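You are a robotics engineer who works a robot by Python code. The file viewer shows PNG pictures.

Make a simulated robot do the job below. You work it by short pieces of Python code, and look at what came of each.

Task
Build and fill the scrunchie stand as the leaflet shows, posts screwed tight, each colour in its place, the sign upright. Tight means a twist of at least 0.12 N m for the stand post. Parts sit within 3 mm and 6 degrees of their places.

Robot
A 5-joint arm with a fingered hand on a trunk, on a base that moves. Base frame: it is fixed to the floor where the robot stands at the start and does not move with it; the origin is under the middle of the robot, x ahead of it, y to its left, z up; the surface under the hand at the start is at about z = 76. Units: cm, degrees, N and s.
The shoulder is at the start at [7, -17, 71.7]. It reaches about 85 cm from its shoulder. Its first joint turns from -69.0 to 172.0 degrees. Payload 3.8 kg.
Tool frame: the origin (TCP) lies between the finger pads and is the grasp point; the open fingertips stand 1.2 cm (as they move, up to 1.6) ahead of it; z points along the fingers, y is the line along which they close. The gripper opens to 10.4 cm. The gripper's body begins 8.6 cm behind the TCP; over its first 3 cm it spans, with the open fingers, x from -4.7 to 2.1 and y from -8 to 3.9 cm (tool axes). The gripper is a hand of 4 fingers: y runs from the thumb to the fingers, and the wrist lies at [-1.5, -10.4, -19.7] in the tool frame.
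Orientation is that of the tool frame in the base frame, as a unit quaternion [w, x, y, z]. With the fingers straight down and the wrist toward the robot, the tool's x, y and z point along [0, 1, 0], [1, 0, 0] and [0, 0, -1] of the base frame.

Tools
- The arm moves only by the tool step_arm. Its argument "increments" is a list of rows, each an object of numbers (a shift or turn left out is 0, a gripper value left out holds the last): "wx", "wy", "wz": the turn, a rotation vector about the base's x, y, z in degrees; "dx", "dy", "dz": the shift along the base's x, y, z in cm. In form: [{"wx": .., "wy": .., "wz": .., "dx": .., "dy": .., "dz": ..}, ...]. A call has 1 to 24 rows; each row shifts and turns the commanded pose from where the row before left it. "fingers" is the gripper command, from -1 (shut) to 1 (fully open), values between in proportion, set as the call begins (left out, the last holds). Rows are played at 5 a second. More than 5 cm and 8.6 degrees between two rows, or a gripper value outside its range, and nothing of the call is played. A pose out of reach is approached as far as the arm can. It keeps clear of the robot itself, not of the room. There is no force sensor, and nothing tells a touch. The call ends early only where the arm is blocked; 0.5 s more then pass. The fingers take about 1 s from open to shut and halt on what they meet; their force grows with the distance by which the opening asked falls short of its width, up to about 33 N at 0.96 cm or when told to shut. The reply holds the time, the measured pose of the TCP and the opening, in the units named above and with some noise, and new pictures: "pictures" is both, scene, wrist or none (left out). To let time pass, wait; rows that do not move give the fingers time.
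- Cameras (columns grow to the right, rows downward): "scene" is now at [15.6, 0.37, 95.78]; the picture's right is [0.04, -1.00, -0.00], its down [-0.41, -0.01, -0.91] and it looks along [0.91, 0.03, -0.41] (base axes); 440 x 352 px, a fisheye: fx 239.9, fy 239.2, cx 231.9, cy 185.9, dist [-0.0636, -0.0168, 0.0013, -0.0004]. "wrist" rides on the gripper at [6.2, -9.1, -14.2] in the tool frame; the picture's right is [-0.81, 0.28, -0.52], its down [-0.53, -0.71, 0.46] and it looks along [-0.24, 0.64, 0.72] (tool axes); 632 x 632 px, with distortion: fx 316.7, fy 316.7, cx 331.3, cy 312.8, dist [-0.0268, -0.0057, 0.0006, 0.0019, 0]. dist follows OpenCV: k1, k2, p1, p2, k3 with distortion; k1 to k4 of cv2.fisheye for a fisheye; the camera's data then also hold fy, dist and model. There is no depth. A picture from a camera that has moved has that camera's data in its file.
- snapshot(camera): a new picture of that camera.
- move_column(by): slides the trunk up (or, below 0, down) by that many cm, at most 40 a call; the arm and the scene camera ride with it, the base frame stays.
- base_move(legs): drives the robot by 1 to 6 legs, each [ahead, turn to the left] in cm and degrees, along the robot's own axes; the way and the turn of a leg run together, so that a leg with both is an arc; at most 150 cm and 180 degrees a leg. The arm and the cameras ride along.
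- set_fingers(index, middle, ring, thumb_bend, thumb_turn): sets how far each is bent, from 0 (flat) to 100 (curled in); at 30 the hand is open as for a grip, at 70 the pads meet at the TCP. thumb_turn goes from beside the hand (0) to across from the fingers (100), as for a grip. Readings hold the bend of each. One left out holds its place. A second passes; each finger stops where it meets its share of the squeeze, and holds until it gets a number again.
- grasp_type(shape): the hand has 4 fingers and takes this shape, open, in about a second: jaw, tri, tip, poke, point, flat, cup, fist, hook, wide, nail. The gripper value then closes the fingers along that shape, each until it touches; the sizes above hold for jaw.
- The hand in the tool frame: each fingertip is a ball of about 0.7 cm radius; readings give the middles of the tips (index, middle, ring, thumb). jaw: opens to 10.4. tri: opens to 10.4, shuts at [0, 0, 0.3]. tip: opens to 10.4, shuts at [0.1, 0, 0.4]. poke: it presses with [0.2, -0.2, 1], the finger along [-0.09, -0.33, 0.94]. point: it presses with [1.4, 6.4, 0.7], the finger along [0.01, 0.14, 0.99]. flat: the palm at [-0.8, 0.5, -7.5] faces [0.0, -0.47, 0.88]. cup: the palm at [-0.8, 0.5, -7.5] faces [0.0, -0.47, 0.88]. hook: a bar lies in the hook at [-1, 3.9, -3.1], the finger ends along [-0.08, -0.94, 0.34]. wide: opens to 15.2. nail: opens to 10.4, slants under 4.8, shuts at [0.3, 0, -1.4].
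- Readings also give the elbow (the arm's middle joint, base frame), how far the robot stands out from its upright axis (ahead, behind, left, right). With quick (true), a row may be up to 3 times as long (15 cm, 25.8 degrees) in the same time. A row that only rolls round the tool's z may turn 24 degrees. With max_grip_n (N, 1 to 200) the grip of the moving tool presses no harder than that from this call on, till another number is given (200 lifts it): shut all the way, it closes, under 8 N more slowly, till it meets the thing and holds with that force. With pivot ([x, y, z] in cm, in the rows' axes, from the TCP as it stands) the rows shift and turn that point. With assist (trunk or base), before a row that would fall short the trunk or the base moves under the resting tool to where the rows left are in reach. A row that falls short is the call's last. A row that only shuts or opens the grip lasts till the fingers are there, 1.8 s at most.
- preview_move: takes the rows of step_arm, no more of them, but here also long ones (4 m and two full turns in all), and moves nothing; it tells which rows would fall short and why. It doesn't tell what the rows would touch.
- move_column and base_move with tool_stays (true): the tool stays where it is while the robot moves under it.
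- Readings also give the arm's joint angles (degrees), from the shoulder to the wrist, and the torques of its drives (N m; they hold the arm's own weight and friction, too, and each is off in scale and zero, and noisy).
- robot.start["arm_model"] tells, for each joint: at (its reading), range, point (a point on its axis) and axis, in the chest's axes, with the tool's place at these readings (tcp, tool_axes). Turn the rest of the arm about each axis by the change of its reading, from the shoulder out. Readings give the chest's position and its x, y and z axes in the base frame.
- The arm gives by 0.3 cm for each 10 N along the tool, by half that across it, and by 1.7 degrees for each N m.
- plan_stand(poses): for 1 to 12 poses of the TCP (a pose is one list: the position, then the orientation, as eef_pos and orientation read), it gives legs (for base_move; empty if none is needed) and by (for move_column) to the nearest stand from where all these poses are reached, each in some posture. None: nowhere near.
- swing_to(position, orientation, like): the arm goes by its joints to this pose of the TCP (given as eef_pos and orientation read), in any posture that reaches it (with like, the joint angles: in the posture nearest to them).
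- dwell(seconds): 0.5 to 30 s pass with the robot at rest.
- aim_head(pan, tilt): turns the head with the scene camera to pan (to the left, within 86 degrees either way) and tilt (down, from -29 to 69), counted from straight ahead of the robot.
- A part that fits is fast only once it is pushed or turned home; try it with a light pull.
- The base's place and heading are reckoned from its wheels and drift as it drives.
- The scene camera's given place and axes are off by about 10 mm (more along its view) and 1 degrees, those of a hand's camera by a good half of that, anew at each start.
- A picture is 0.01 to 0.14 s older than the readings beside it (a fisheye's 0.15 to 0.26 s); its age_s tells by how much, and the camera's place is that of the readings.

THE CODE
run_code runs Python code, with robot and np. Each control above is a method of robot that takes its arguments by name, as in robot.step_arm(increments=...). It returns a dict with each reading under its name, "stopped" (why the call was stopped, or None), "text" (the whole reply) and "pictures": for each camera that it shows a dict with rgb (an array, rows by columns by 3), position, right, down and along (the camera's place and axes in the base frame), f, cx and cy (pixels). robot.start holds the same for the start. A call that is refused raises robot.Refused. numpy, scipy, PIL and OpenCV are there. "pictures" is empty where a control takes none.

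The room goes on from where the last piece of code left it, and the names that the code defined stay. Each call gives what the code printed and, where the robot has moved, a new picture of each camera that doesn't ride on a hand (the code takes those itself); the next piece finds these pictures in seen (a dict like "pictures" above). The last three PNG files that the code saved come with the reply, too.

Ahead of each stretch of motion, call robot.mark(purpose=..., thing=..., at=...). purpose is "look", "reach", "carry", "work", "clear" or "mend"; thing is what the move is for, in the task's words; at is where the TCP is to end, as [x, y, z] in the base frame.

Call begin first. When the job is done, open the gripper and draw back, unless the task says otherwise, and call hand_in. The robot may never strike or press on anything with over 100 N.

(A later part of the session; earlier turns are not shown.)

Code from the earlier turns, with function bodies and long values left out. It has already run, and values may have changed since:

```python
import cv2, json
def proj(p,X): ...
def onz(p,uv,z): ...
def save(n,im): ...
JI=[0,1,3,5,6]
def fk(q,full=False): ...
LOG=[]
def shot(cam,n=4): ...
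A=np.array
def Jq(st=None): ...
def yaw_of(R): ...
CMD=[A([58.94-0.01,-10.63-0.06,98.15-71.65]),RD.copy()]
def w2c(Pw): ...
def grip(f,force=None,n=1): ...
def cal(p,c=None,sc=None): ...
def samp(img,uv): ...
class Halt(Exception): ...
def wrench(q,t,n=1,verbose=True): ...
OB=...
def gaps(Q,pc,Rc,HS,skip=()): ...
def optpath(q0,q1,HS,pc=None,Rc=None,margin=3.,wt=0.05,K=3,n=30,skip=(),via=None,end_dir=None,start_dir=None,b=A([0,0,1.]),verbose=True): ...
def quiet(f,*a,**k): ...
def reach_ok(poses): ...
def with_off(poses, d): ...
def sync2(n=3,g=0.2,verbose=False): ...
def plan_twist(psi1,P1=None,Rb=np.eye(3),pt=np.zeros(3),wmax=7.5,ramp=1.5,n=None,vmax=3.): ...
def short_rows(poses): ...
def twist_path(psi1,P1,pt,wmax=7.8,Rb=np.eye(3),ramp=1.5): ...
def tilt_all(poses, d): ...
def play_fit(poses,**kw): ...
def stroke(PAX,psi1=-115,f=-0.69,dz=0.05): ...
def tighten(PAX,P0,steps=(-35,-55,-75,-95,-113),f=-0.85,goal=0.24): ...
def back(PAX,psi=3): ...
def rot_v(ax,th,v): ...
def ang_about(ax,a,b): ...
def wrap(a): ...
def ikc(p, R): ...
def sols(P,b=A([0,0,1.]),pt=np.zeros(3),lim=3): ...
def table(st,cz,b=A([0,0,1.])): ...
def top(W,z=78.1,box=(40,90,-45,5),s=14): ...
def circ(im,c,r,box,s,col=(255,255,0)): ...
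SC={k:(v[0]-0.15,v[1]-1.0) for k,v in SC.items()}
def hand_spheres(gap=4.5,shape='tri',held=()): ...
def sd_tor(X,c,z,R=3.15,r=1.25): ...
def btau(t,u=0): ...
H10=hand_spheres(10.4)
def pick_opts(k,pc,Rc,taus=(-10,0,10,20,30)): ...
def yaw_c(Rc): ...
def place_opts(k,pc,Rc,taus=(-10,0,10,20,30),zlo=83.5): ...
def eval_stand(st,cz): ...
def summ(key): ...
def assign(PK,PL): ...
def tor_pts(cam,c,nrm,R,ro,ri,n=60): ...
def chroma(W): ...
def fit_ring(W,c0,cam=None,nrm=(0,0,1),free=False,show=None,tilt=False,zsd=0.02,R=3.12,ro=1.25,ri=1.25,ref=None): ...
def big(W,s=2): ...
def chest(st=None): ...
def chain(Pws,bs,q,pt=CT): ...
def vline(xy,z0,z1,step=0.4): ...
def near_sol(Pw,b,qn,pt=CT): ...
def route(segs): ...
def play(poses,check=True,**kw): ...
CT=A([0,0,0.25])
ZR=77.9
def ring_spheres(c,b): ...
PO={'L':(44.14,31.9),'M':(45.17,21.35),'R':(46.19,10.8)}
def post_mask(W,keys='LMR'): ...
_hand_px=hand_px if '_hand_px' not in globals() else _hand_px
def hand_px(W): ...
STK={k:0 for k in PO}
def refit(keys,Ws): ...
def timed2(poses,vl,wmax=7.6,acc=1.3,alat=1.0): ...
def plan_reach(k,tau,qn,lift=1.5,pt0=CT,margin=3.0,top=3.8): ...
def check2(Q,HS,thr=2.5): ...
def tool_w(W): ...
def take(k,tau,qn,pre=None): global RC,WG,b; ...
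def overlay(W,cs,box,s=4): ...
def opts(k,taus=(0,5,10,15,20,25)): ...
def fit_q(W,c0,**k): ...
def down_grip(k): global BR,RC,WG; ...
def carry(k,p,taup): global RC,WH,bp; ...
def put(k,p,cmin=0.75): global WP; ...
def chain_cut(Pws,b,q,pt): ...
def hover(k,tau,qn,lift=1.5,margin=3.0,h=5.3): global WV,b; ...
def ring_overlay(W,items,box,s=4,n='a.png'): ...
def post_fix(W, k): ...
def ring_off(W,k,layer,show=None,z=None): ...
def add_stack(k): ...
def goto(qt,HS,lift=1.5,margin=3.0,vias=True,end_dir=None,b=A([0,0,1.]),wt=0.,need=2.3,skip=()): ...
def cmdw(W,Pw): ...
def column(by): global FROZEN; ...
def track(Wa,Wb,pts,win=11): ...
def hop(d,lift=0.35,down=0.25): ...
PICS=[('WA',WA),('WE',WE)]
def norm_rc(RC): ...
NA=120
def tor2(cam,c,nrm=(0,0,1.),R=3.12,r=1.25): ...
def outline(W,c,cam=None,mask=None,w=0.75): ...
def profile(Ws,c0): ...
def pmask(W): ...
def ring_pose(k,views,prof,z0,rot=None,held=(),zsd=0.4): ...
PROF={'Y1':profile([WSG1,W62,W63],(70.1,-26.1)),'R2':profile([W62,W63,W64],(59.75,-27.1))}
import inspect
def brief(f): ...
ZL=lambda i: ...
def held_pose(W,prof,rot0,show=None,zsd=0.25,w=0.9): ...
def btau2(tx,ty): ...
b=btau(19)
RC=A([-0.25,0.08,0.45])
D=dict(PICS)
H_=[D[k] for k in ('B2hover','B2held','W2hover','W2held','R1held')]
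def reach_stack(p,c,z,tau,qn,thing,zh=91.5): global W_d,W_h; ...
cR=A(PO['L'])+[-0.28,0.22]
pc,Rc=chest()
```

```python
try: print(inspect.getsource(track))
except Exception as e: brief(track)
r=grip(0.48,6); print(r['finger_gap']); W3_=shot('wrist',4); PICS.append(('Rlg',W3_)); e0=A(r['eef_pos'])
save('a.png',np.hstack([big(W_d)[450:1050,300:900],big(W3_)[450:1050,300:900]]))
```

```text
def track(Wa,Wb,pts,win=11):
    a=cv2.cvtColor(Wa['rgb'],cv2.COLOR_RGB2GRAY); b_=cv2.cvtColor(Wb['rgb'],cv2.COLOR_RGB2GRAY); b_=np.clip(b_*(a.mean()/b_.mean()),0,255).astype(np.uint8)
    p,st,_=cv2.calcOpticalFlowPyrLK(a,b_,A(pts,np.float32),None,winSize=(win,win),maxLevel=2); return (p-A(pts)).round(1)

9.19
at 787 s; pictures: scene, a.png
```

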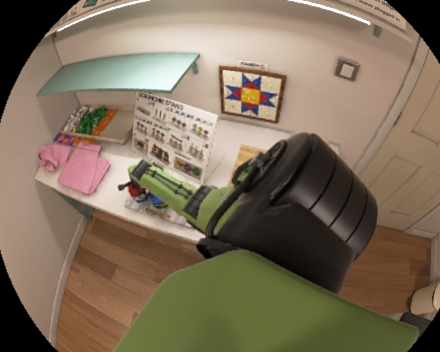

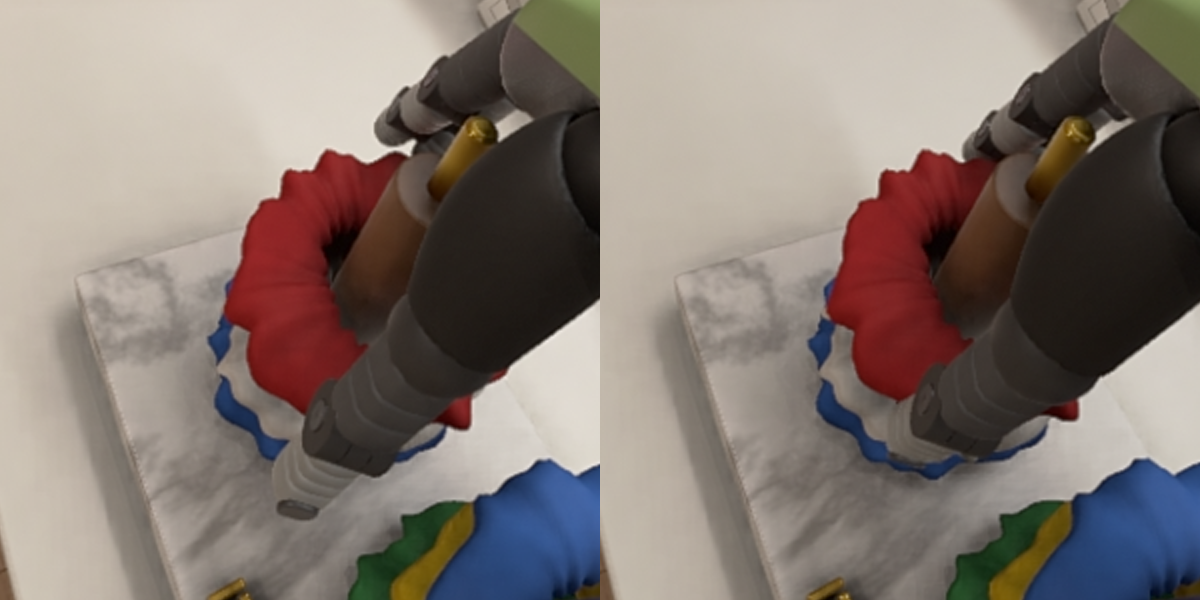

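```python
r=robot.snapshot(camera='wrist'); print(r.get('finger_gap'), r['text'][:300])
def ring_shift(Wa,Wb,p,z,col):
    # mean world shift of ring features between two pictures, referred to the post's pin
    ca,cb=cal(Wa),cal(Wb); g=cv2.cvtColor(Wa['rgb'],cv2.COLOR_RGB2GRAY); ch=chroma(Wa)
    U,N,S,uc,hz=tor2(ca,A([*PO[p],z])); hm=_hand_px(Wa); ui=np.clip(uc.round().astype(int),0,631); vis=hm[ui[:,1],ui[:,0]]==0
    rf=np.median(samp(ch,uc[vis]),0); m=(np.linalg.norm(ch-rf,axis=2)<0.06).astype(np.uint8); mm=np.zeros_like(m); cv2.fillPoly(mm,[(U[:NA]+6*N[:NA]).round().astype(np.int32)],1); m=cv2.dilate(m&mm,np.ones((3,3),np.uint8))&(cv2.dilate(hm.astype(np.uint8),np.ones((15,15),np.uint8))==0)&(cv2.dilate(pmask(Wa).astype(np.uint8),np.ones((11,11),np.uint8))==0)
    pts=cv2.goodFeaturesToTrack(g,40,0.02,5,mask=m.astype(np.uint8))[:,0]; d=track(Wa,Wb,pts,13)
    Pa=A([onz(ca,u,z+0.6) for u in pts]); Pb=A([onz(cb,u,z+0.6) for u in pts+d]); dd=(Pb-Pa)[:,:2]
    fa=quiet(post_fix,Wa,p); fb=quiet(post_fix,Wb,p); med=np.median(dd,0); print('n',len(pts),'shift',med.round(2),'mad',np.median(abs(dd-med),0).round(2),'post',(fb-fa).round(2),'net',(med-(fb-fa)).round(2)); return med-(fb-fa)
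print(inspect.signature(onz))
ring_shift(W_d,W3_,'L',83.5,None)
```

```text
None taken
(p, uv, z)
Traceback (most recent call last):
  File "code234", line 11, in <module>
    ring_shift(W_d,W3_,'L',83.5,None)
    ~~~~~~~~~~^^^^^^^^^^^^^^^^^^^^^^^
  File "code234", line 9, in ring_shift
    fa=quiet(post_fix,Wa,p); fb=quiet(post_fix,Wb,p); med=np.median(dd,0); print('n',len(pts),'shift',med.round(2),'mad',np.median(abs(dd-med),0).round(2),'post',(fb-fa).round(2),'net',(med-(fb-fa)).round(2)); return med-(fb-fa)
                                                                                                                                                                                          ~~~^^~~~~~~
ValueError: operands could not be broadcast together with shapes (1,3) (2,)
at 787 s; pictures: none, as the robot has not moved
```

```python
def ring_shift(Wa,Wb,p,z):
    ca,cb=cal(Wa),cal(Wb); g=cv2.cvtColor(Wa['rgb'],cv2.COLOR_RGB2GRAY); ch=chroma(Wa)
    U,N,S,uc,hz=tor2(ca,A([*PO[p],z])); hm=_hand_px(Wa); ui=np.clip(uc.round().astype(int),0,631); vis=hm[ui[:,1],ui[:,0]]==0
    rf=np.median(samp(ch,uc[vis]),0); m=(np.linalg.norm(ch-rf,axis=2)<0.06).astype(np.uint8); mm=np.zeros_like(m); cv2.fillPoly(mm,[(U[:NA]+6*N[:NA]).round().astype(np.int32)],1); m=cv2.dilate(m&mm,np.ones((3,3),np.uint8))&(cv2.dilate(hm.astype(np.uint8),np.ones((15,15),np.uint8))==0)&(cv2.dilate(pmask(Wa).astype(np.uint8),np.ones((11,11),np.uint8))==0)
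    pts=cv2.goodFeaturesToTrack(g,40,0.02,5,mask=m.astype(np.uint8))[:,0]; d=track(Wa,Wb,pts,13)
    dd=(onz(cb,pts+d,z+0.6)-onz(ca,pts,z+0.6))[:,:2]
    # marble features as the fixed reference
    mm=np.zeros((632,632),np.uint8); q=proj(ca,A([[38.5,5,78.1],[50,5,78.1],[48,38,78.1],[36,38,78.1]])); cv2.fillPoly(mm,[q.round().astype(np.int32)],1)
    sat=np.linalg.norm(ch-np.median(ch[mm>0],0),axis=2)<0.025; mk=cv2.erode((mm&sat&(hm==0)).astype(np.uint8),np.ones((19,19),np.uint8))
    p2=cv2.goodFeaturesToTrack(g,40,0.02,6,mask=mk)[:,0]; d2=track(Wa,Wb,p2,17); rr=(onz(cb,p2+d2,78.1)-onz(ca,p2,78.1))[:,:2]
    med=np.median(dd,0); ref=np.median(rr,0); print('n',len(pts),len(p2),'shift',med.round(2),'mad',np.median(abs(dd-med),0).round(2),'ref',ref.round(2),np.median(abs(rr-ref),0).round(2),'net',(med-ref).round(2)); return med-ref
s1=ring_shift(W_d,W3_,'L',83.5); print(LOG[-1].get('finger_gap'))
```

```text
n 9 39 shift [0.04 0.02] mad [0.06 0.05] ref [0.01 0.01] [0.   0.01] net [0.03 0.01]
9.19
at 787 s; pictures: none, as the robot has not moved
```

```python
r=hop([0.22,-0.17]); W4_=shot('wrist',4); PICS.append(('Rlg2',W4_)); print(r['finger_gap'],'meas-cmd',(A(r['eef_pos'])-pc-Rc@CMD[0]).round(2),'moved',(A(r['eef_pos'])-e0).round(2))
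s2=ring_shift(W_d,W4_,'L',83.5)
save('a.png',np.hstack([big(W_d)[450:1050,300:900],big(W4_)[450:1050,300:900]]))
```

```text
gaps {'pL': 1.1, 'kL': -0.2} zmax 84.5
9.09 meas-cmd [-0.04 -0.07  0.01] moved [ 0.14 -0.21  0.11]
n 9 39 shift [ 0.44 -0.13] mad [0.05 0.03] ref [ 0.1  -0.03] [0.01 0.01] net [ 0.34 -0.1 ]
at 788 s; pictures: scene, a.png
```

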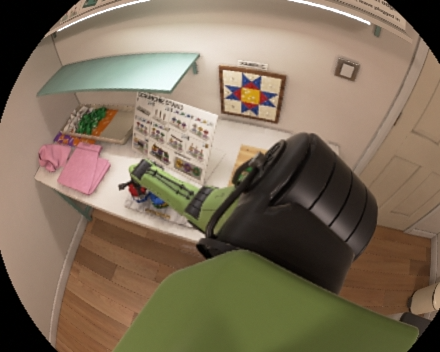

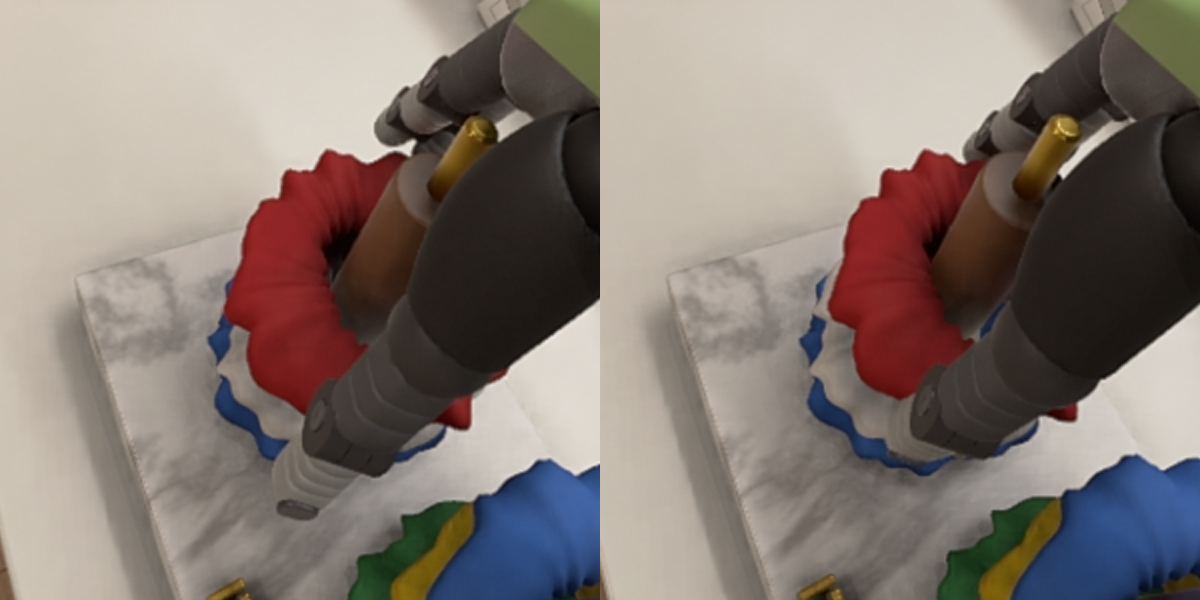

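```python
robot.mark(purpose="clear",thing="red scrunchie",at=[44.05,31.87,91.5])
r=grip(1.0,8); W5_=shot('wrist',4); PICS.append(('Rlr',W5_))
s3=ring_shift(W_d,W5_,'L',83.5); print('L red now',(A([-0.28,0.22])+s3).round(2))
def overlay(W,p,x,z,held=False):
    cam=dict(cal(W)); P=quiet(post_fix,W,p); d=np.clip(P-A(PO[p]),-0.4,0.4); cam['position']=cam['position']-[d[0],d[1],0]; im=big(W)
    U,*_=tor2(cam,A([*PO[p],z])+x[:3],[x[3],x[4],1])
    for u in U[::2]: cv2.circle(im,(int((u[0]+.5)*2),int((u[1]+.5)*2)),1,(255,255,255),-1)
    a=np.linspace(0,2*np.pi,50)
    for zz,rr in ((z,1.2),(88.55,1.2),(90.9,0.4)):
        for u in proj(cam,np.c_[PO[p][0]+rr*np.cos(a),PO[p][1]+rr*np.sin(a),0*a+zz]): cv2.circle(im,(int((u[0]+.5)*2),int((u[1]+.5)*2)),1,(0,255,0),-1)
    c=proj(cam,A([[*PO[p],z]]))[0]*2; x0,y0=int(np.clip(c[0]-250,0,764)),int(np.clip(c[1]-250,0,764)); print(d.round(2)); return im[y0:y0+500,x0:x0+500]
D=dict(PICS)
save('a.png',np.hstack([overlay(W,'M',np.zeros(5),83.5) for W in (W_h,D['W2hover'],D['W2put'])]))
```

```text
n 9 39 shift [ 0.08 -0.43] mad [0.08 0.08] ref [ 0.11 -0.03] [0.01 0.01] net [-0.03 -0.4 ]
L red now [-0.31 -0.18]
[ 0.   -0.22]
[-0.14  0.14]
[-0.14  0.1 ]
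at 794 s; pictures: scene, a.png
```

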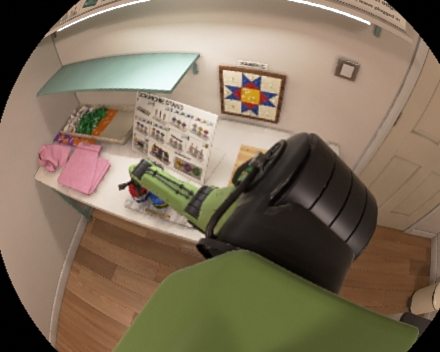

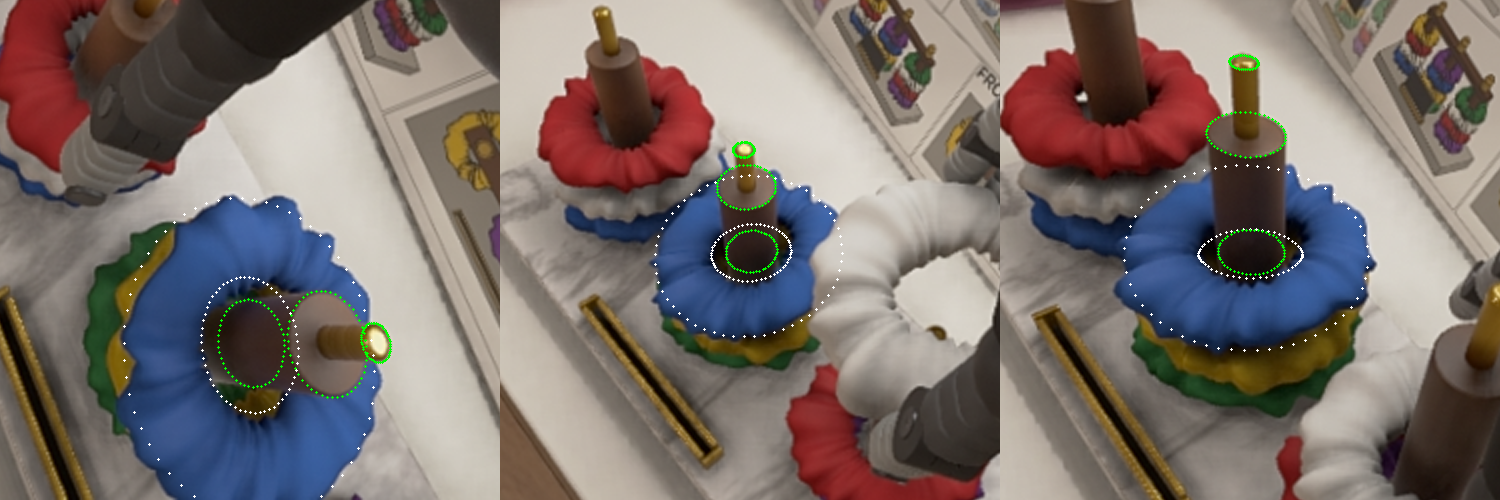

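```python
save('a.png',np.hstack([overlay(W,'L',np.zeros(5),83.5) for W in (W_d,W4_,W5_)]))
save('b.png',np.hstack([overlay(W,'L',np.zeros(5),83.5) for W in (D['Ymu'],D['Ymr'],D['B2put'])]))
print(LOG[-2].keys()); 
for l in LOG[-3:]: print(l['t'],l['finger_gap'],{k:l[k] for k in l if 'tip' in k or 'bend' in k})
```

```text
[-0.02  0.02]
[ 0. -0.]
[0.17 0.14]
[-0.06  0.12]
[0.08 0.15]
[-0.01  0.01]
dict_keys(['stopped', 't', 'eef_pos', 'orientation', 'finger_gap', 'shape', 'bend', 'fingertips', 'joint angles', 'joint torques', 'elbow', "joints allow a turn about the tool's z of", 'trunk travel left (down, up)', 'robot x, y, heading', 'stands out', 'chest position', 'chest axes', 'head pan, tilt'])
787.4 9.19 {'bend': [35.0, 37.0, 99.0, 36.0, 98.0], 'fingertips': [[0.81, 4.85, 0.62], [-0.71, 5.0, 0.54], [-2.47, -0.72, -6.18], [0.06, -4.88, 0.36]]}
788.4 9.09 {'bend': [35.0, 37.0, 100.0, 36.0, 99.0], 'fingertips': [[0.81, 4.85, 0.62], [-0.82, 4.89, 0.48], [-2.47, -0.4, -6.61], [0.01, -4.74, 0.41]]}
793.5 9.76 {'bend': [30.0, 30.0, 95.0, 34.0, 97.0], 'fingertips': [[0.9, 5.82, 0.32], [-0.75, 5.91, 0.44], [-2.41, -0.81, -5.51], [0.0, -5.93, 0.25]]}
at 794 s; pictures: a.png, b.png
```

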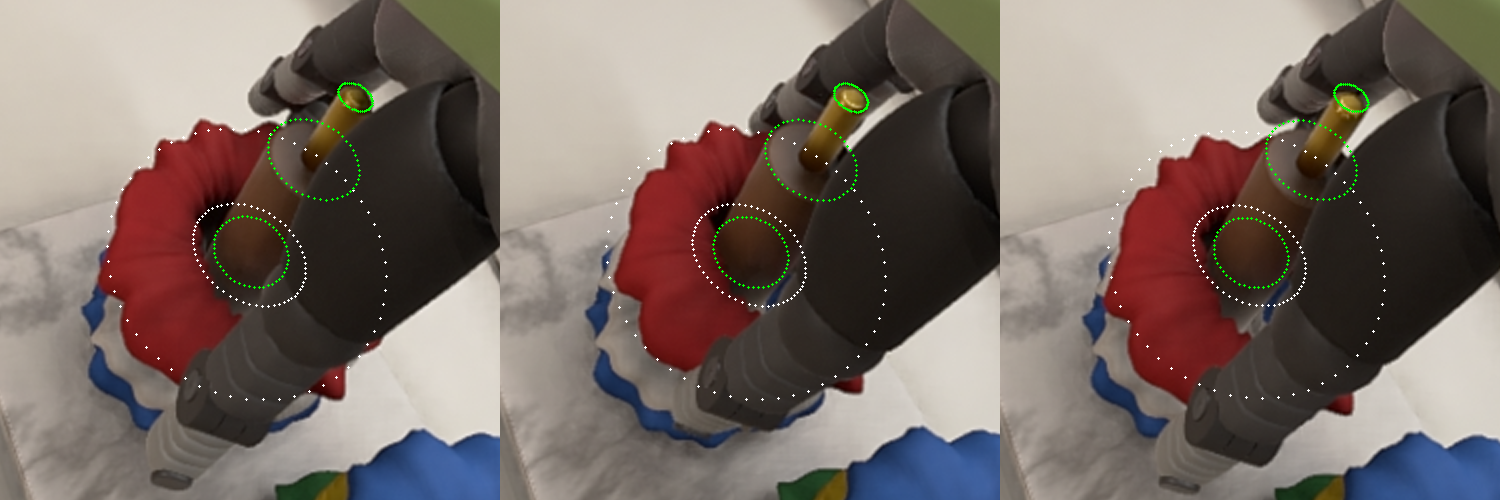

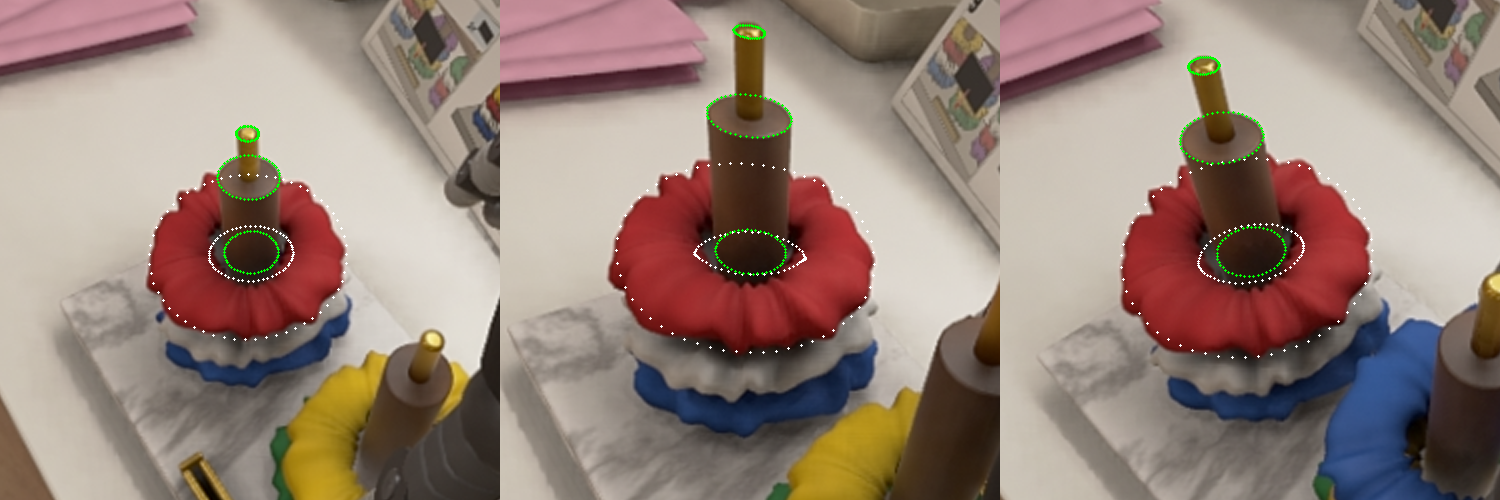

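```python
robot.mark(purpose="mend",thing="red scrunchie on the left post (slid at release)",at=[44.05,31.87,84.6])
pc,Rc=chest(); p0=pc+Rc@(CMD[0]+CMD[1]@CT); bc=CMD[1].T@A([0,0,-1.]); print(p0.round(2))
qs=chain([p0+[0.03,0.03,0.45]],bc,Jq())
r=play([tuple(CMD)]+[fk(q) for q in qs])
r=grip(0.48,6); W6_=shot('wrist',4); print(r['finger_gap'],r['fingertips'],(A(r['eef_pos'])-pc-Rc@CMD[0]).round(2))
s=ring_shift(W5_,W6_,'L',83.5)
save('a.png',np.hstack([overlay(W,'L',np.zeros(5),83.5) for W in (W_d,W5_,W6_)]))
```

```text
[44.01 31.9  84.  ]
7.75 [[0.96, 4.6, 0.44], [-0.85, 4.72, 0.35], [-2.54, -0.73, -6.01], [-0.05, -4.74, 0.35]] [-0.09 -0.08 -0.01]
n 4 35 shift [0.22 0.28] mad [0.03 0.04] ref [-0.02  0.07] [0.01 0.01] net [0.24 0.2 ]
[-0.02  0.02]
[0.17 0.14]
[-0.02  0.02]
at 796 s; pictures: scene, a.png
```

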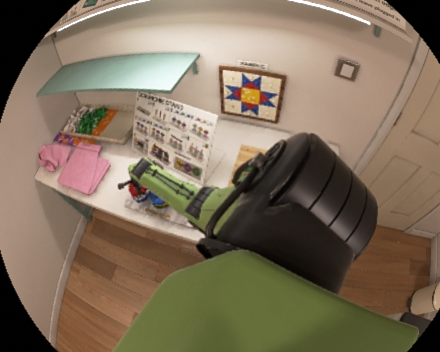

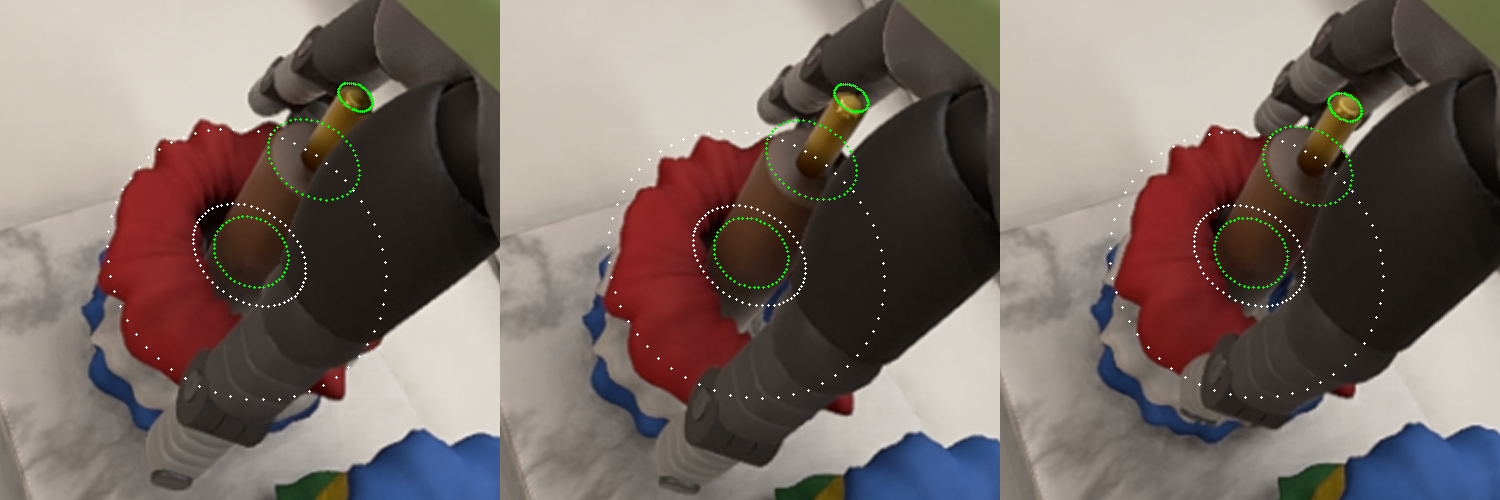

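```python
robot.mark(purpose="clear",thing="red scrunchie",at=[44.05,31.87,91.5])
r=grip(1.0,8); W7_=shot('wrist',4); PICS.append(('Rlr2',W7_))
s=ring_shift(W6_,W7_,'L',83.5); s=ring_shift(W_d,W7_,'L',83.5)
save('a.png',np.hstack([overlay(W,'L',np.zeros(5),83.5) for W in (W_d,W6_,W7_)]))
SC['Y2']=(49.42,-28.1); SC['P2']=(48.26,-17.4)
```

```text
n 5 40 shift [-0.03 -0.02] mad [0.   0.01] ref [-0.01  0.01] [0.01 0.01] net [-0.02 -0.02]
n 9 39 shift [ 0.3  -0.18] mad [0.03 0.04] ref [0.08 0.04] [0.01 0.01] net [ 0.22 -0.22]
[-0.02  0.02]
[-0.02  0.02]
[0.02 0.05]
at 798 s; pictures: scene, a.png
```

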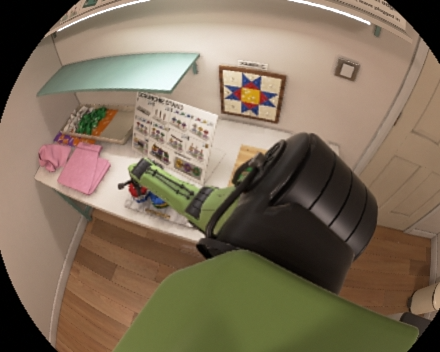

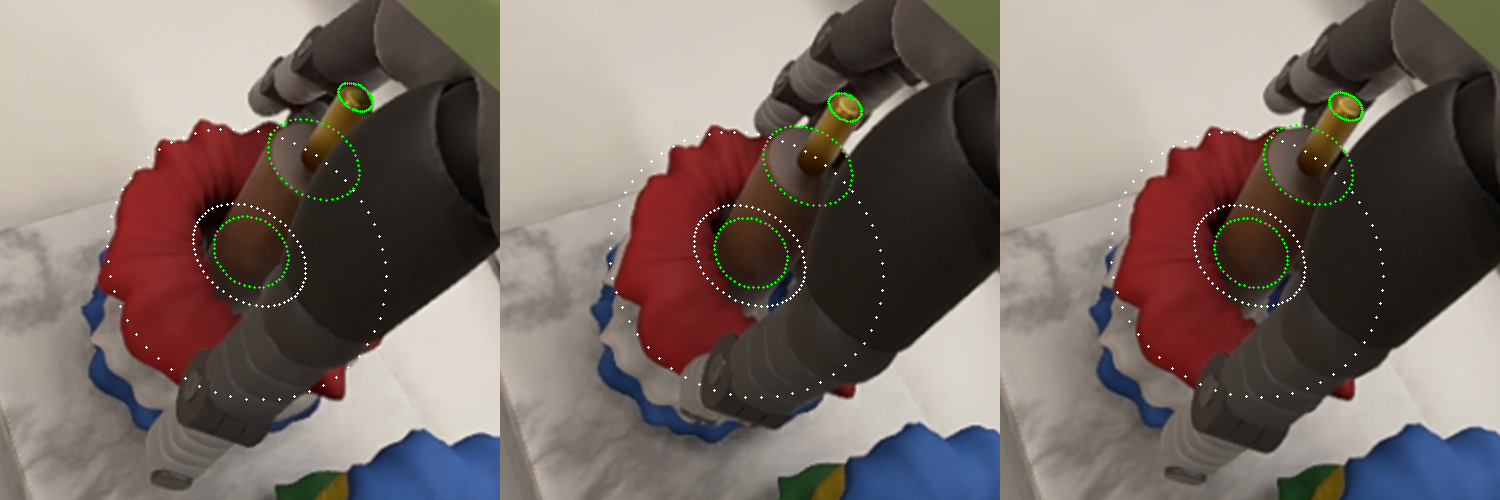

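```python
for k in ('Y2','P2'): OB['s'+k]=(lambda c:(lambda P:sd_tor(P,c)))([*SC[k],ZR]) if False else OB['s'+k]
opts('P2',(5,10,15,20,25)); opts('Y2',(15,20,25)); opts('G1',(5,10,15,20))
pc,Rc=chest()
for p in 'LMR':
  for t in (10,15,20):
    for a,q,s in sols(w2c([*PO[p],86.1]),btau(t),A([0,0,0.45])):
        g,_,_=gaps(q[None],pc,Rc,H10,skip=()); ns=sorted(g,key=lambda n:g[n].min())[:3]; print(p,'tau',t,'yaw',round(wrap(a+79.5)),q.round(0),round(s,2),[(n,float(g[n].min().round(1))) for n in ns])
```

```text
P2 tau 5 yaw -75 [ -21.   19.   90. -102.  158.] 0.68 sY2 -0.3
P2 tau 5 yaw 68 [-49.  34.  90.  -5.  45.] 0.53 sY2 1.0
P2 tau 10 yaw -84 [ -20.   18.   89. -103.  168.] 0.7 sY2 -0.2
P2 tau 10 yaw 63 [-49.  34.  89.  -2.  53.] 0.55 sY2 1.5
P2 tau 15 yaw 59 [-49.  34.  86.   1.  59.] 0.58 sY2 1.9
P2 tau 20 yaw 55 [-48.  34.  83.   6.  65.] 0.61 sY2 2.0
P2 tau 25 yaw 51 [-48.  33.  80.  11.  70.] 0.65 sY2 2.0
P2 tau 25 yaw -110 [ -13.   16.   80. -108. -165.] 0.82 sY2 0.2
Y2 tau 15 yaw 67 [-56.  36.  74.  23.  55.] 0.61 sP2 0.5
Y2 tau 20 yaw 61 [-55.  35.  70.  27.  62.] 0.64 sP2 0.9
Y2 tau 25 yaw 57 [-53.  34.  66.  32.  67.] 0.69 sP2 1.3
Y2 tau 25 yaw -101 [ -31.   20.   90.  -98. -167.] 0.85 sP2 0.2
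G1 tau 5 yaw 15 [-16.  37.  69. -37.  82.] 0.25 rest 4.6
G1 tau 10 yaw 14 [-18.  38.  69. -32.  87.] 0.29 rest 4.3
G1 tau 15 yaw 14 [-19.  38.  67. -25.  91.] 0.35 rest 4.0
G1 tau 20 yaw 15 [-20.  39.  64. -17.  94.] 0.41 rest 3.6
L tau 10 yaw 55 [ 25.   7.  57. -45.  27.] 0.82 [('kL', 1.8), ('pL', 2.4), ('kM', 2.9)]
L tau 15 yaw 49 [ 24.   7.  59. -43.  35.] 0.85 [('kL', 1.8), ('pL', 2.6), ('kM', 3.4)]
L tau 20 yaw 44 [ 22.   8.  60. -41.  42.] 0.89 [('kL', 1.7), ('pL', 2.7), ('kM', 3.8)]
M tau 10 yaw 50 [  6.  12.  84. -53.  36.] 0.83 [('kM', 1.8), ('pM', 2.5), ('kL', 2.7)]
M tau 15 yaw 44 [  4.  12.  84. -51.  44.] 0.85 [('kM', 1.8), ('pM', 2.6), ('kL', 3.3)]
M tau 20 yaw 40 [  3.  13.  85. -48.  51.] 0.89 [('kM', 1.7), ('pM', 2.7), ('kL', 3.7)]
R tau 10 yaw 45 [-12.  19. 100. -54.  47.] 0.76 [('kR', 1.8), ('pR', 2.5), ('kM', 3.1)]
R tau 15 yaw 40 [-13.  20. 100. -51.  55.] 0.78 [('kR', 1.8), ('pR', 2.6), ('kM', 3.6)]
R tau 20 yaw 37 [-15.  20. 100. -47.  62.] 0.8 [('kR', 1.7), ('pR', 2.8), ('kM', 4.0)]
R tau 20 yaw -123 [  39.    8.   30. -110. -158.] 0.62 [('kR', 1.7), ('pR', 2.7), ('kM', 2.7)]
at 798 s; pictures: none, as the robot has not moved
```

```python
try:
    hover('P2',13,[-49,34,87,0,57],lift=6.5,h=5.0)
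except Halt as e: print('Halt',e)
PICS.append(('P2board',WV))
```

```text
gaps {} zmax 92.5
  slack 0.66 len 51
ring [ 48.41 -17.58  77.9 ] n [ 0. -0.  1.] ro,ri 1.26 1.26 pts 77 rms 0.21
rows 19 t 803.0 shift [ 0.15 -0.18] meas-cmd [-0.05 -0.15  0.05]
at 804 s; pictures: scene, a.png
```

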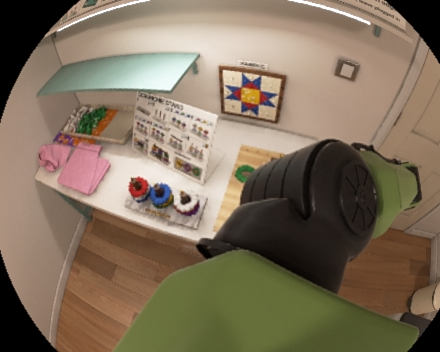

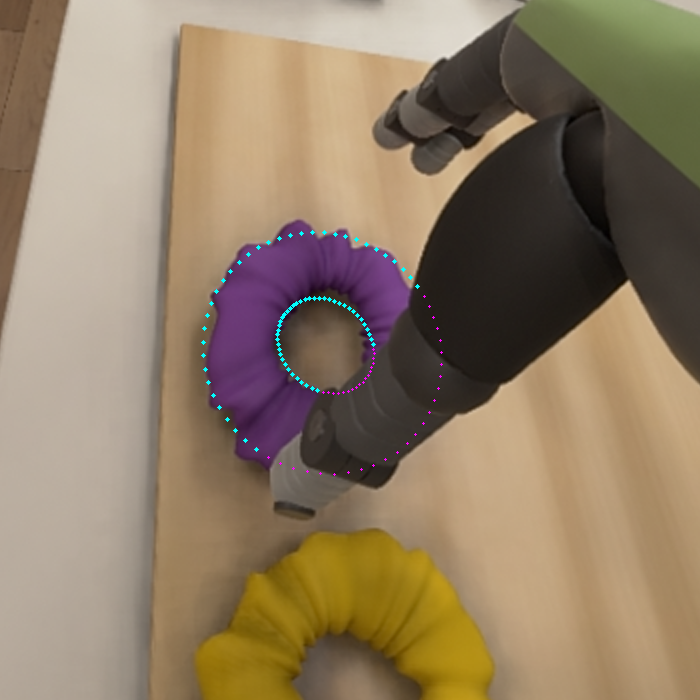

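```python
PROF['P2']=profile([WV],SC['P2'])
ZP=78.2
down_grip('P2'); print(LOG[-1]['fingertips']); RC=norm_rc(RC); print(RC.round(2)); carry('P2','M',14); print(RC.round(2), LOG[-1]['fingertips'])
rot=wrap(yaw_of(tool_w(WH)[1])-yaw_of(tool_w(WG)[1])); im2=big(WH); held_pose(WH,PROF['P2'],rot,im2); print(b.round(3)); save('c.png',im2[450:1050,400:1000])
```

```text
prof [ 48.42 -17.59  77.9 ] 154
  gaps {'table': 0.8, 'board': 0.4, 'sP2': 0.7} zmax 83.4
ring [ 48.44 -17.53  77.9 ] n [-0. -0.  1.] ro,ri 1.27 1.25 pts 65 rms 0.2
dz -0.0 ring in tool [-0.16  0.1   0.5 ]
ring [ 48.44 -17.62  77.92] n [-0. -0.  1.] ro,ri 1.27 1.25 pts 64 rms 0.2
gap 8.39 RC [-0.17  0.02  0.47] t 809.1
[[0.83, 4.72, 0.54], [-0.73, 4.64, 0.33], [-2.53, -0.72, -6.08], [0.07, -4.83, 0.44]]
[0.01 0.04 0.45]
  gaps {'pM': 2.6, 'sY2': 2.7} zmax 96.6
rows 16 gap 8.26 t 812.8 meas-cmd [-0.14  0.    0.11]
ring [45.05 21.19 93.84] n [ 0.02 -0.02  1.  ] ro,ri 1.26 1.22 pts 63 rms 0.21
RC now [-0.15 -0.01  0.4 ]
[0.   0.05 0.45] [[0.78, 4.69, 0.4], [-0.86, 4.64, 0.44], [-2.47, -0.56, -6.51], [0.07, -4.83, 0.44]]
c [45.06 21.12 93.74] in tool [-0.23 -0.05  0.48] n [ 0.014  0.316 -0.949] n tool [-0.023  0.22   0.975] tau -167.3 rot -21 cost 0.175 n 122
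[-0.225  0.     0.974]
at 813 s; pictures: scene, a.png, b.png, c.png
```

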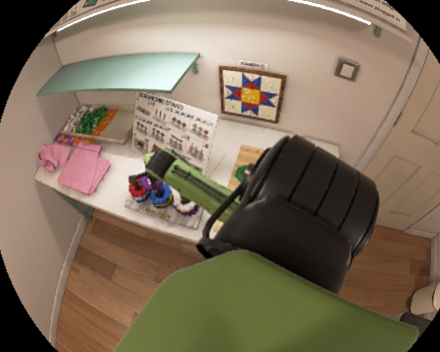

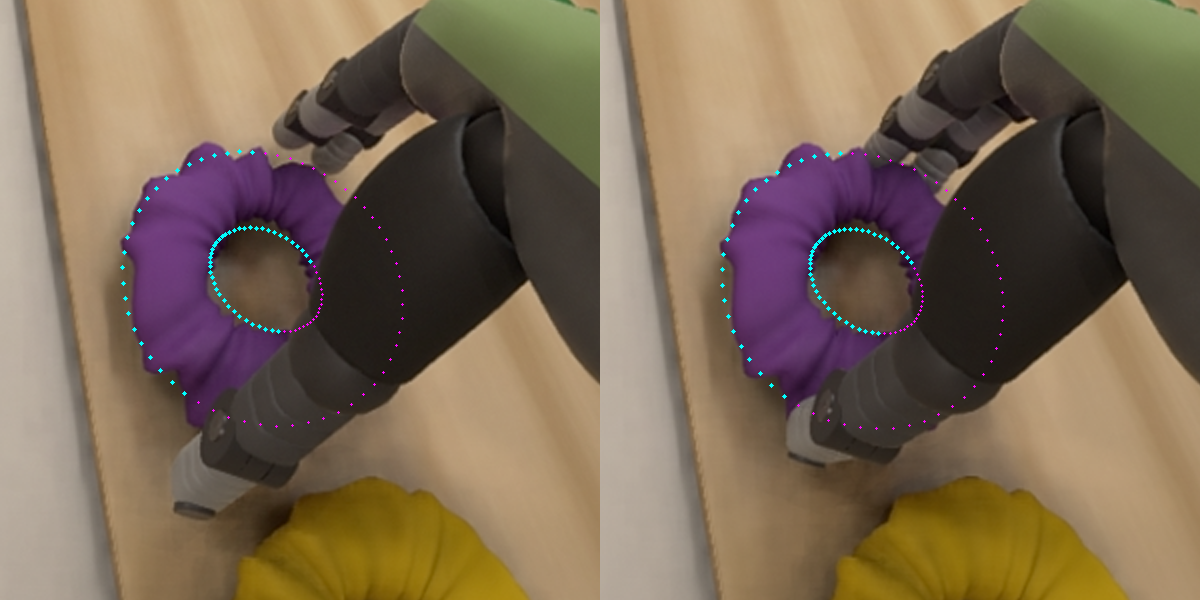

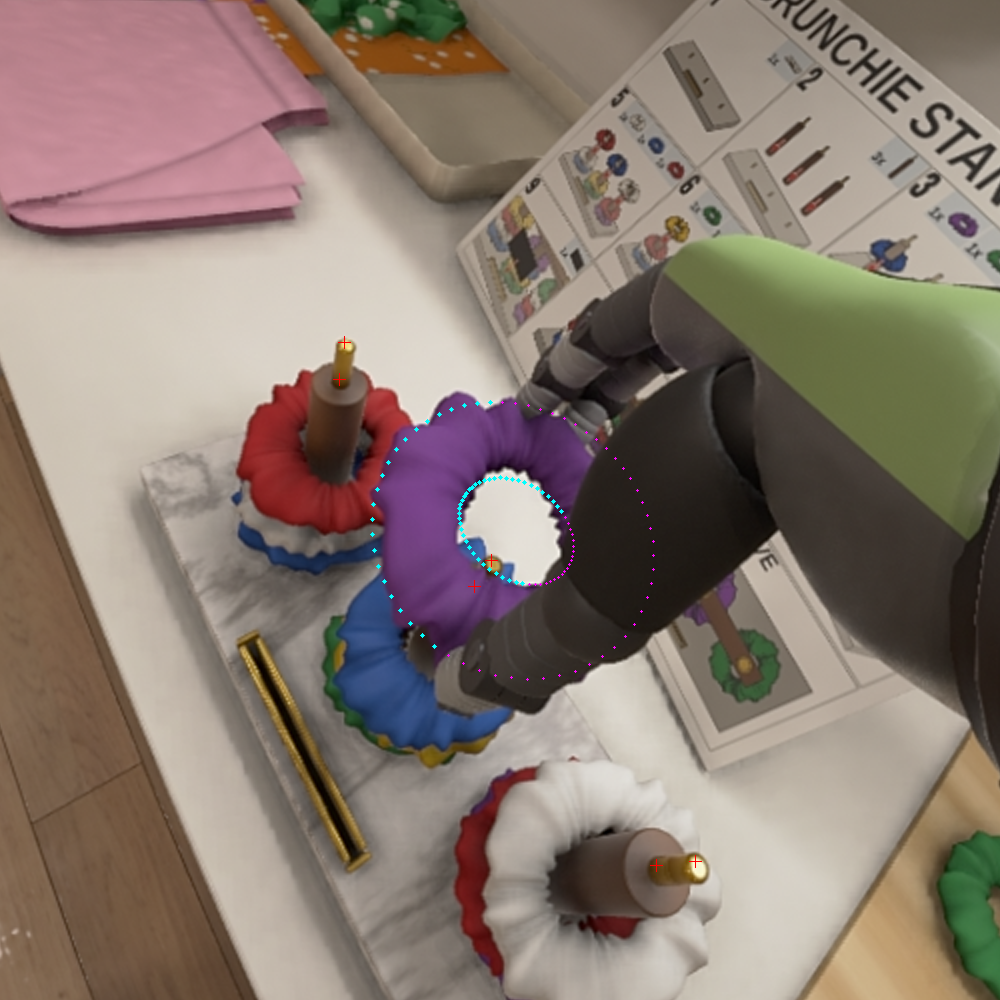

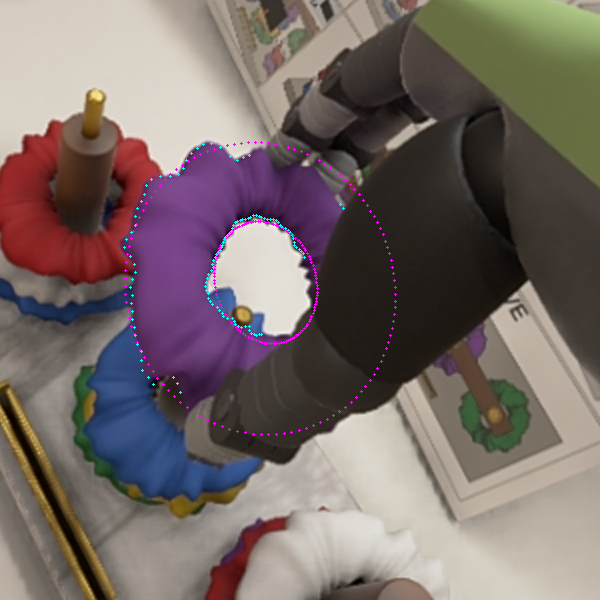

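```python
RC=A([-0.1,0.02,0.47]); ZL=lambda i:79.1+2.19*i
robot.mark(purpose="carry",thing="purple scrunchie to the middle post",at=[45.15,21.38,86.5])
put('P2','M'); print(STK)
D=dict(PICS)
save('a.png',np.hstack([overlay(D['P2hover'],'R',np.zeros(5),83.5),overlay(D['P2put'],'R',np.zeros(5),83.5),overlay(D['P2put'],'L',np.zeros(5),83.5)]))
save('b.png',np.hstack([overlay(D['P2held'],'M',np.zeros(5),86.2),overlay(D['P2put'],'M',np.zeros(5),85.7)]))
```

```text
release z 86.22 rest 85.66999999999999 yaw 45
gap 8.36 dz -0.01 F [-0.8 -0.8 -2.6]
ring [45.08 21.6  85.68] n [ 0. -0.  1.] ro,ri 1.26 1.25 pts 22 rms 0.22
off post [-0.07  0.22] t 816.4
{'L': 3, 'M': 4, 'R': 3}
[-0.08 -0.17]
[-0.18 -0.01]
[-0.14  0.05]
[ 0.01 -0.13]
[-0.15 -0.01]
at 816 s; pictures: scene, c.png, a.png, b.png
```

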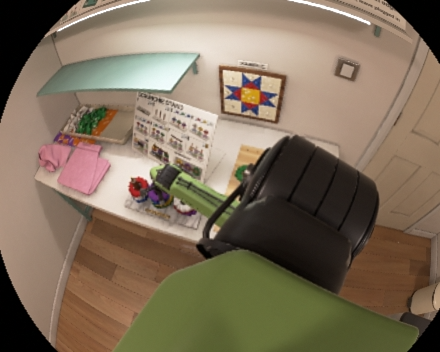

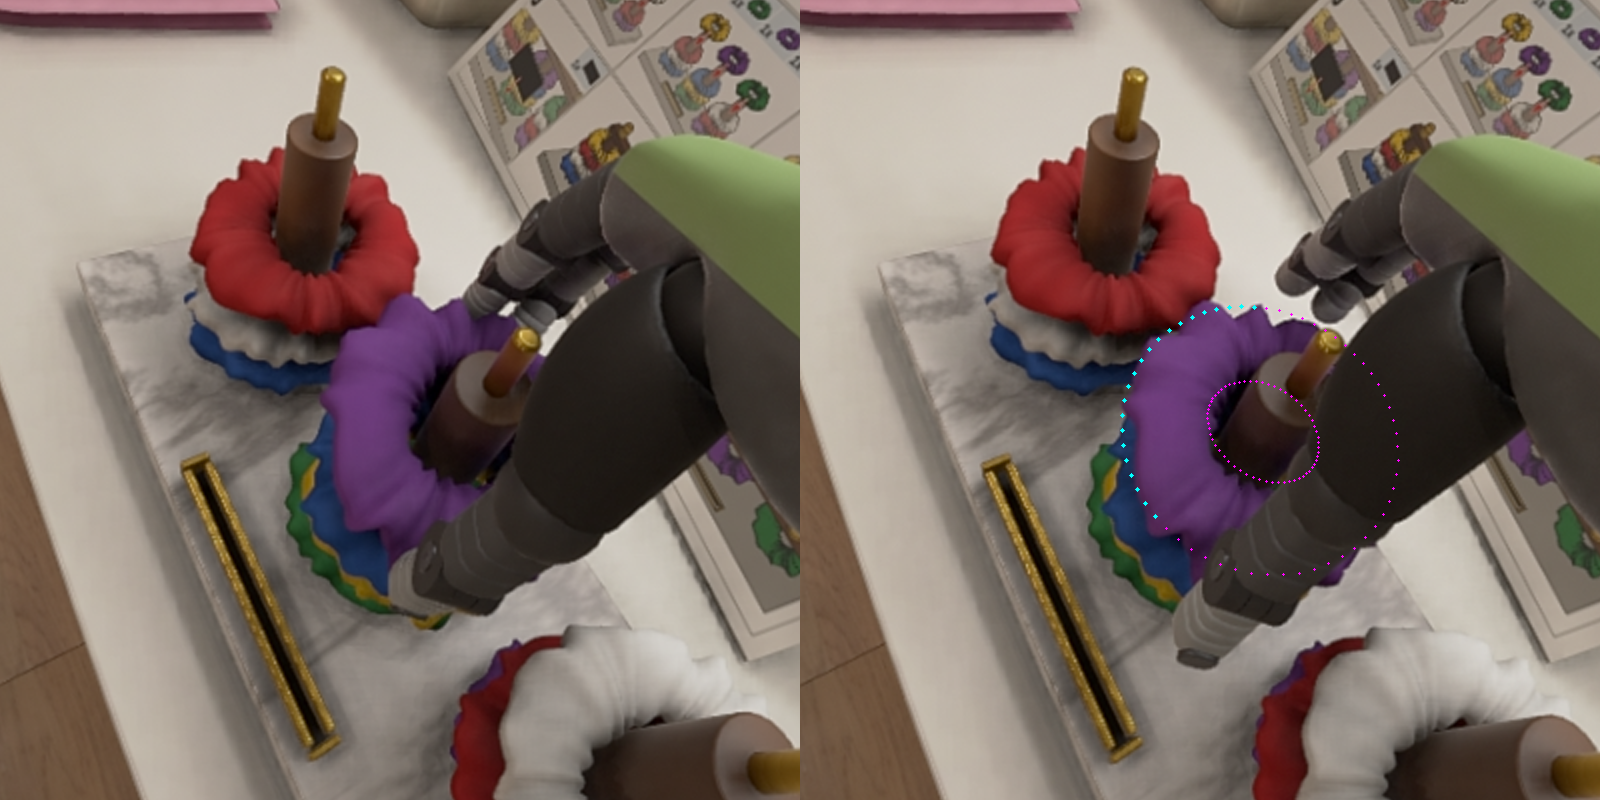

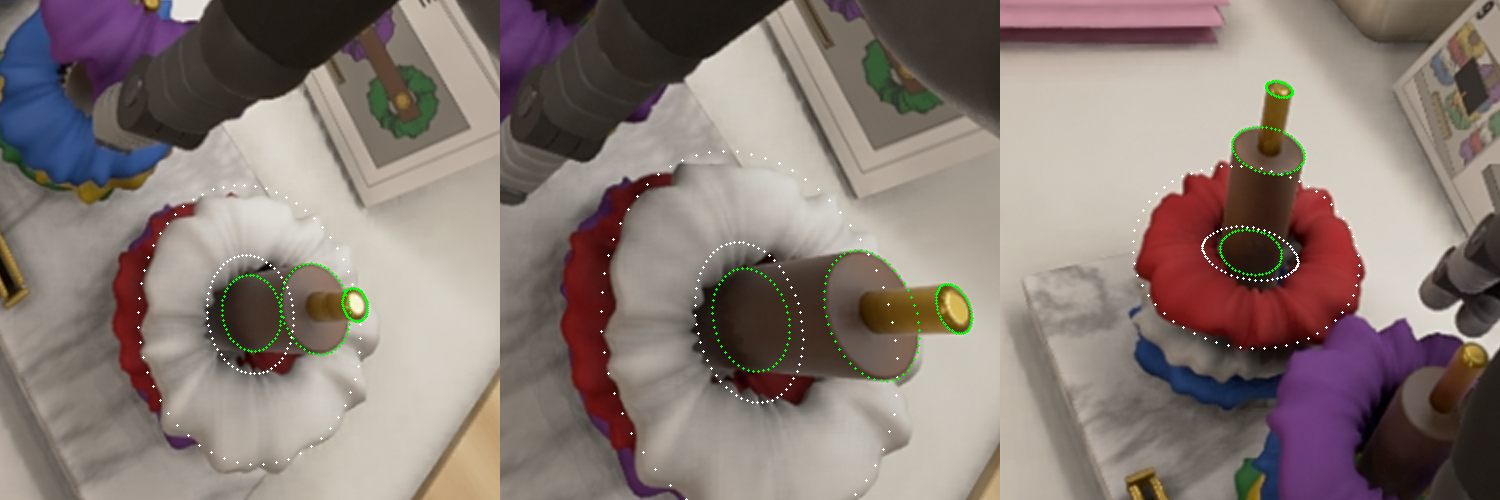

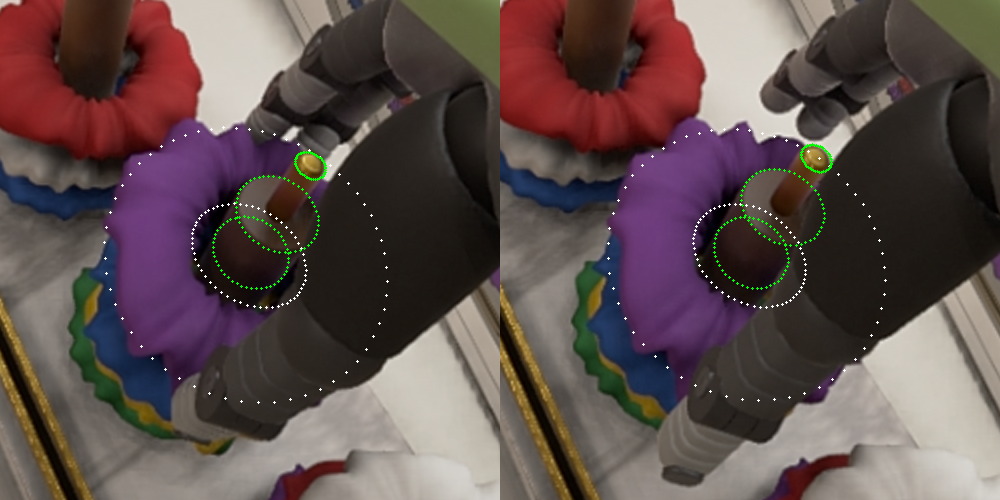

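```python
try:
    hover('Y2',13,[-56,36,75,21,52],lift=4.5,h=4.4)
except Halt as e: print('Halt',e)
PICS.append(('Y2board',WV))
```

```text
gaps {'sY2': 2.7} zmax 91.3
  slack 0.4 len 51
ring [ 49.37 -28.02  77.9 ] n [0. 0. 1.] ro,ri 1.25 1.37 pts 76 rms 0.16
rows 18 t 820.4 shift [-0.05  0.08] meas-cmd [-0.07 -0.1  -0.  ]
at 820 s; pictures: scene, a.png
```

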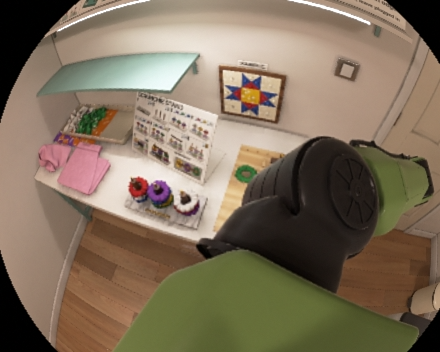

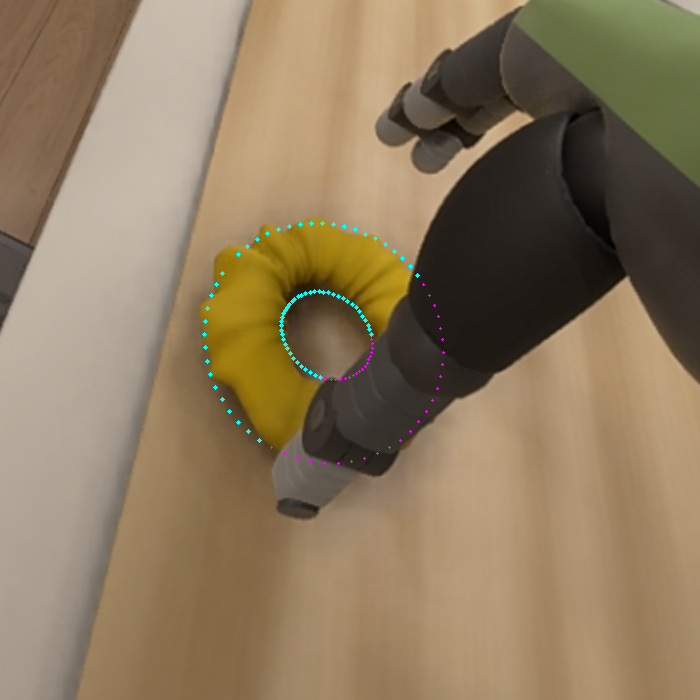

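```python
down_grip('Y2'); rc_g=RC.copy(); print(LOG[-1]['fingertips']); RC=norm_rc(RC); print(RC.round(2)); carry('Y2','L',13); print(RC.round(2), LOG[-1]['fingertips'])
save('c.png',np.hstack([overlay(WH,'M',np.zeros(5),85.7)]))
```

```text
gaps {'table': 0.8, 'board': 0.4, 'sY2': 0.7} zmax 82.9
ring [ 49.58 -27.99  77.9 ] n [0. 0. 1.] ro,ri 1.28 1.38 pts 54 rms 0.18
dz -0.03 ring in tool [-0.31  0.1   0.6 ]
ring [ 49.58 -28.08  77.91] n [0. 0. 1.] ro,ri 1.28 1.4 pts 52 rms 0.18
gap 8.48 RC [-0.32  0.    0.6 ] t 823.0
[[0.82, 4.54, 0.41], [-0.9, 4.72, 0.35], [-2.54, -0.66, -6.14], [0.03, -4.95, 0.31]]
[-0.06  0.    0.45]
  gaps {'pL': 2.6} zmax 96.4
rows 21 gap 8.33 t 827.9 meas-cmd [-0.26 -0.02  0.05]
ring [44.01 31.77 93.88] n [ 0.   -0.01  1.  ] ro,ri 1.24 1.29 pts 63 rms 0.17
RC now [-0.14 -0.01  0.44]
[-0.02  0.02  0.45] [[0.82, 4.54, 0.41], [-0.88, 4.62, 0.34], [-2.56, -0.47, -6.59], [0.03, -4.95, 0.31]]
[ 0.09 -0.13]
at 828 s; pictures: scene, a.png, b.png, c.png
```

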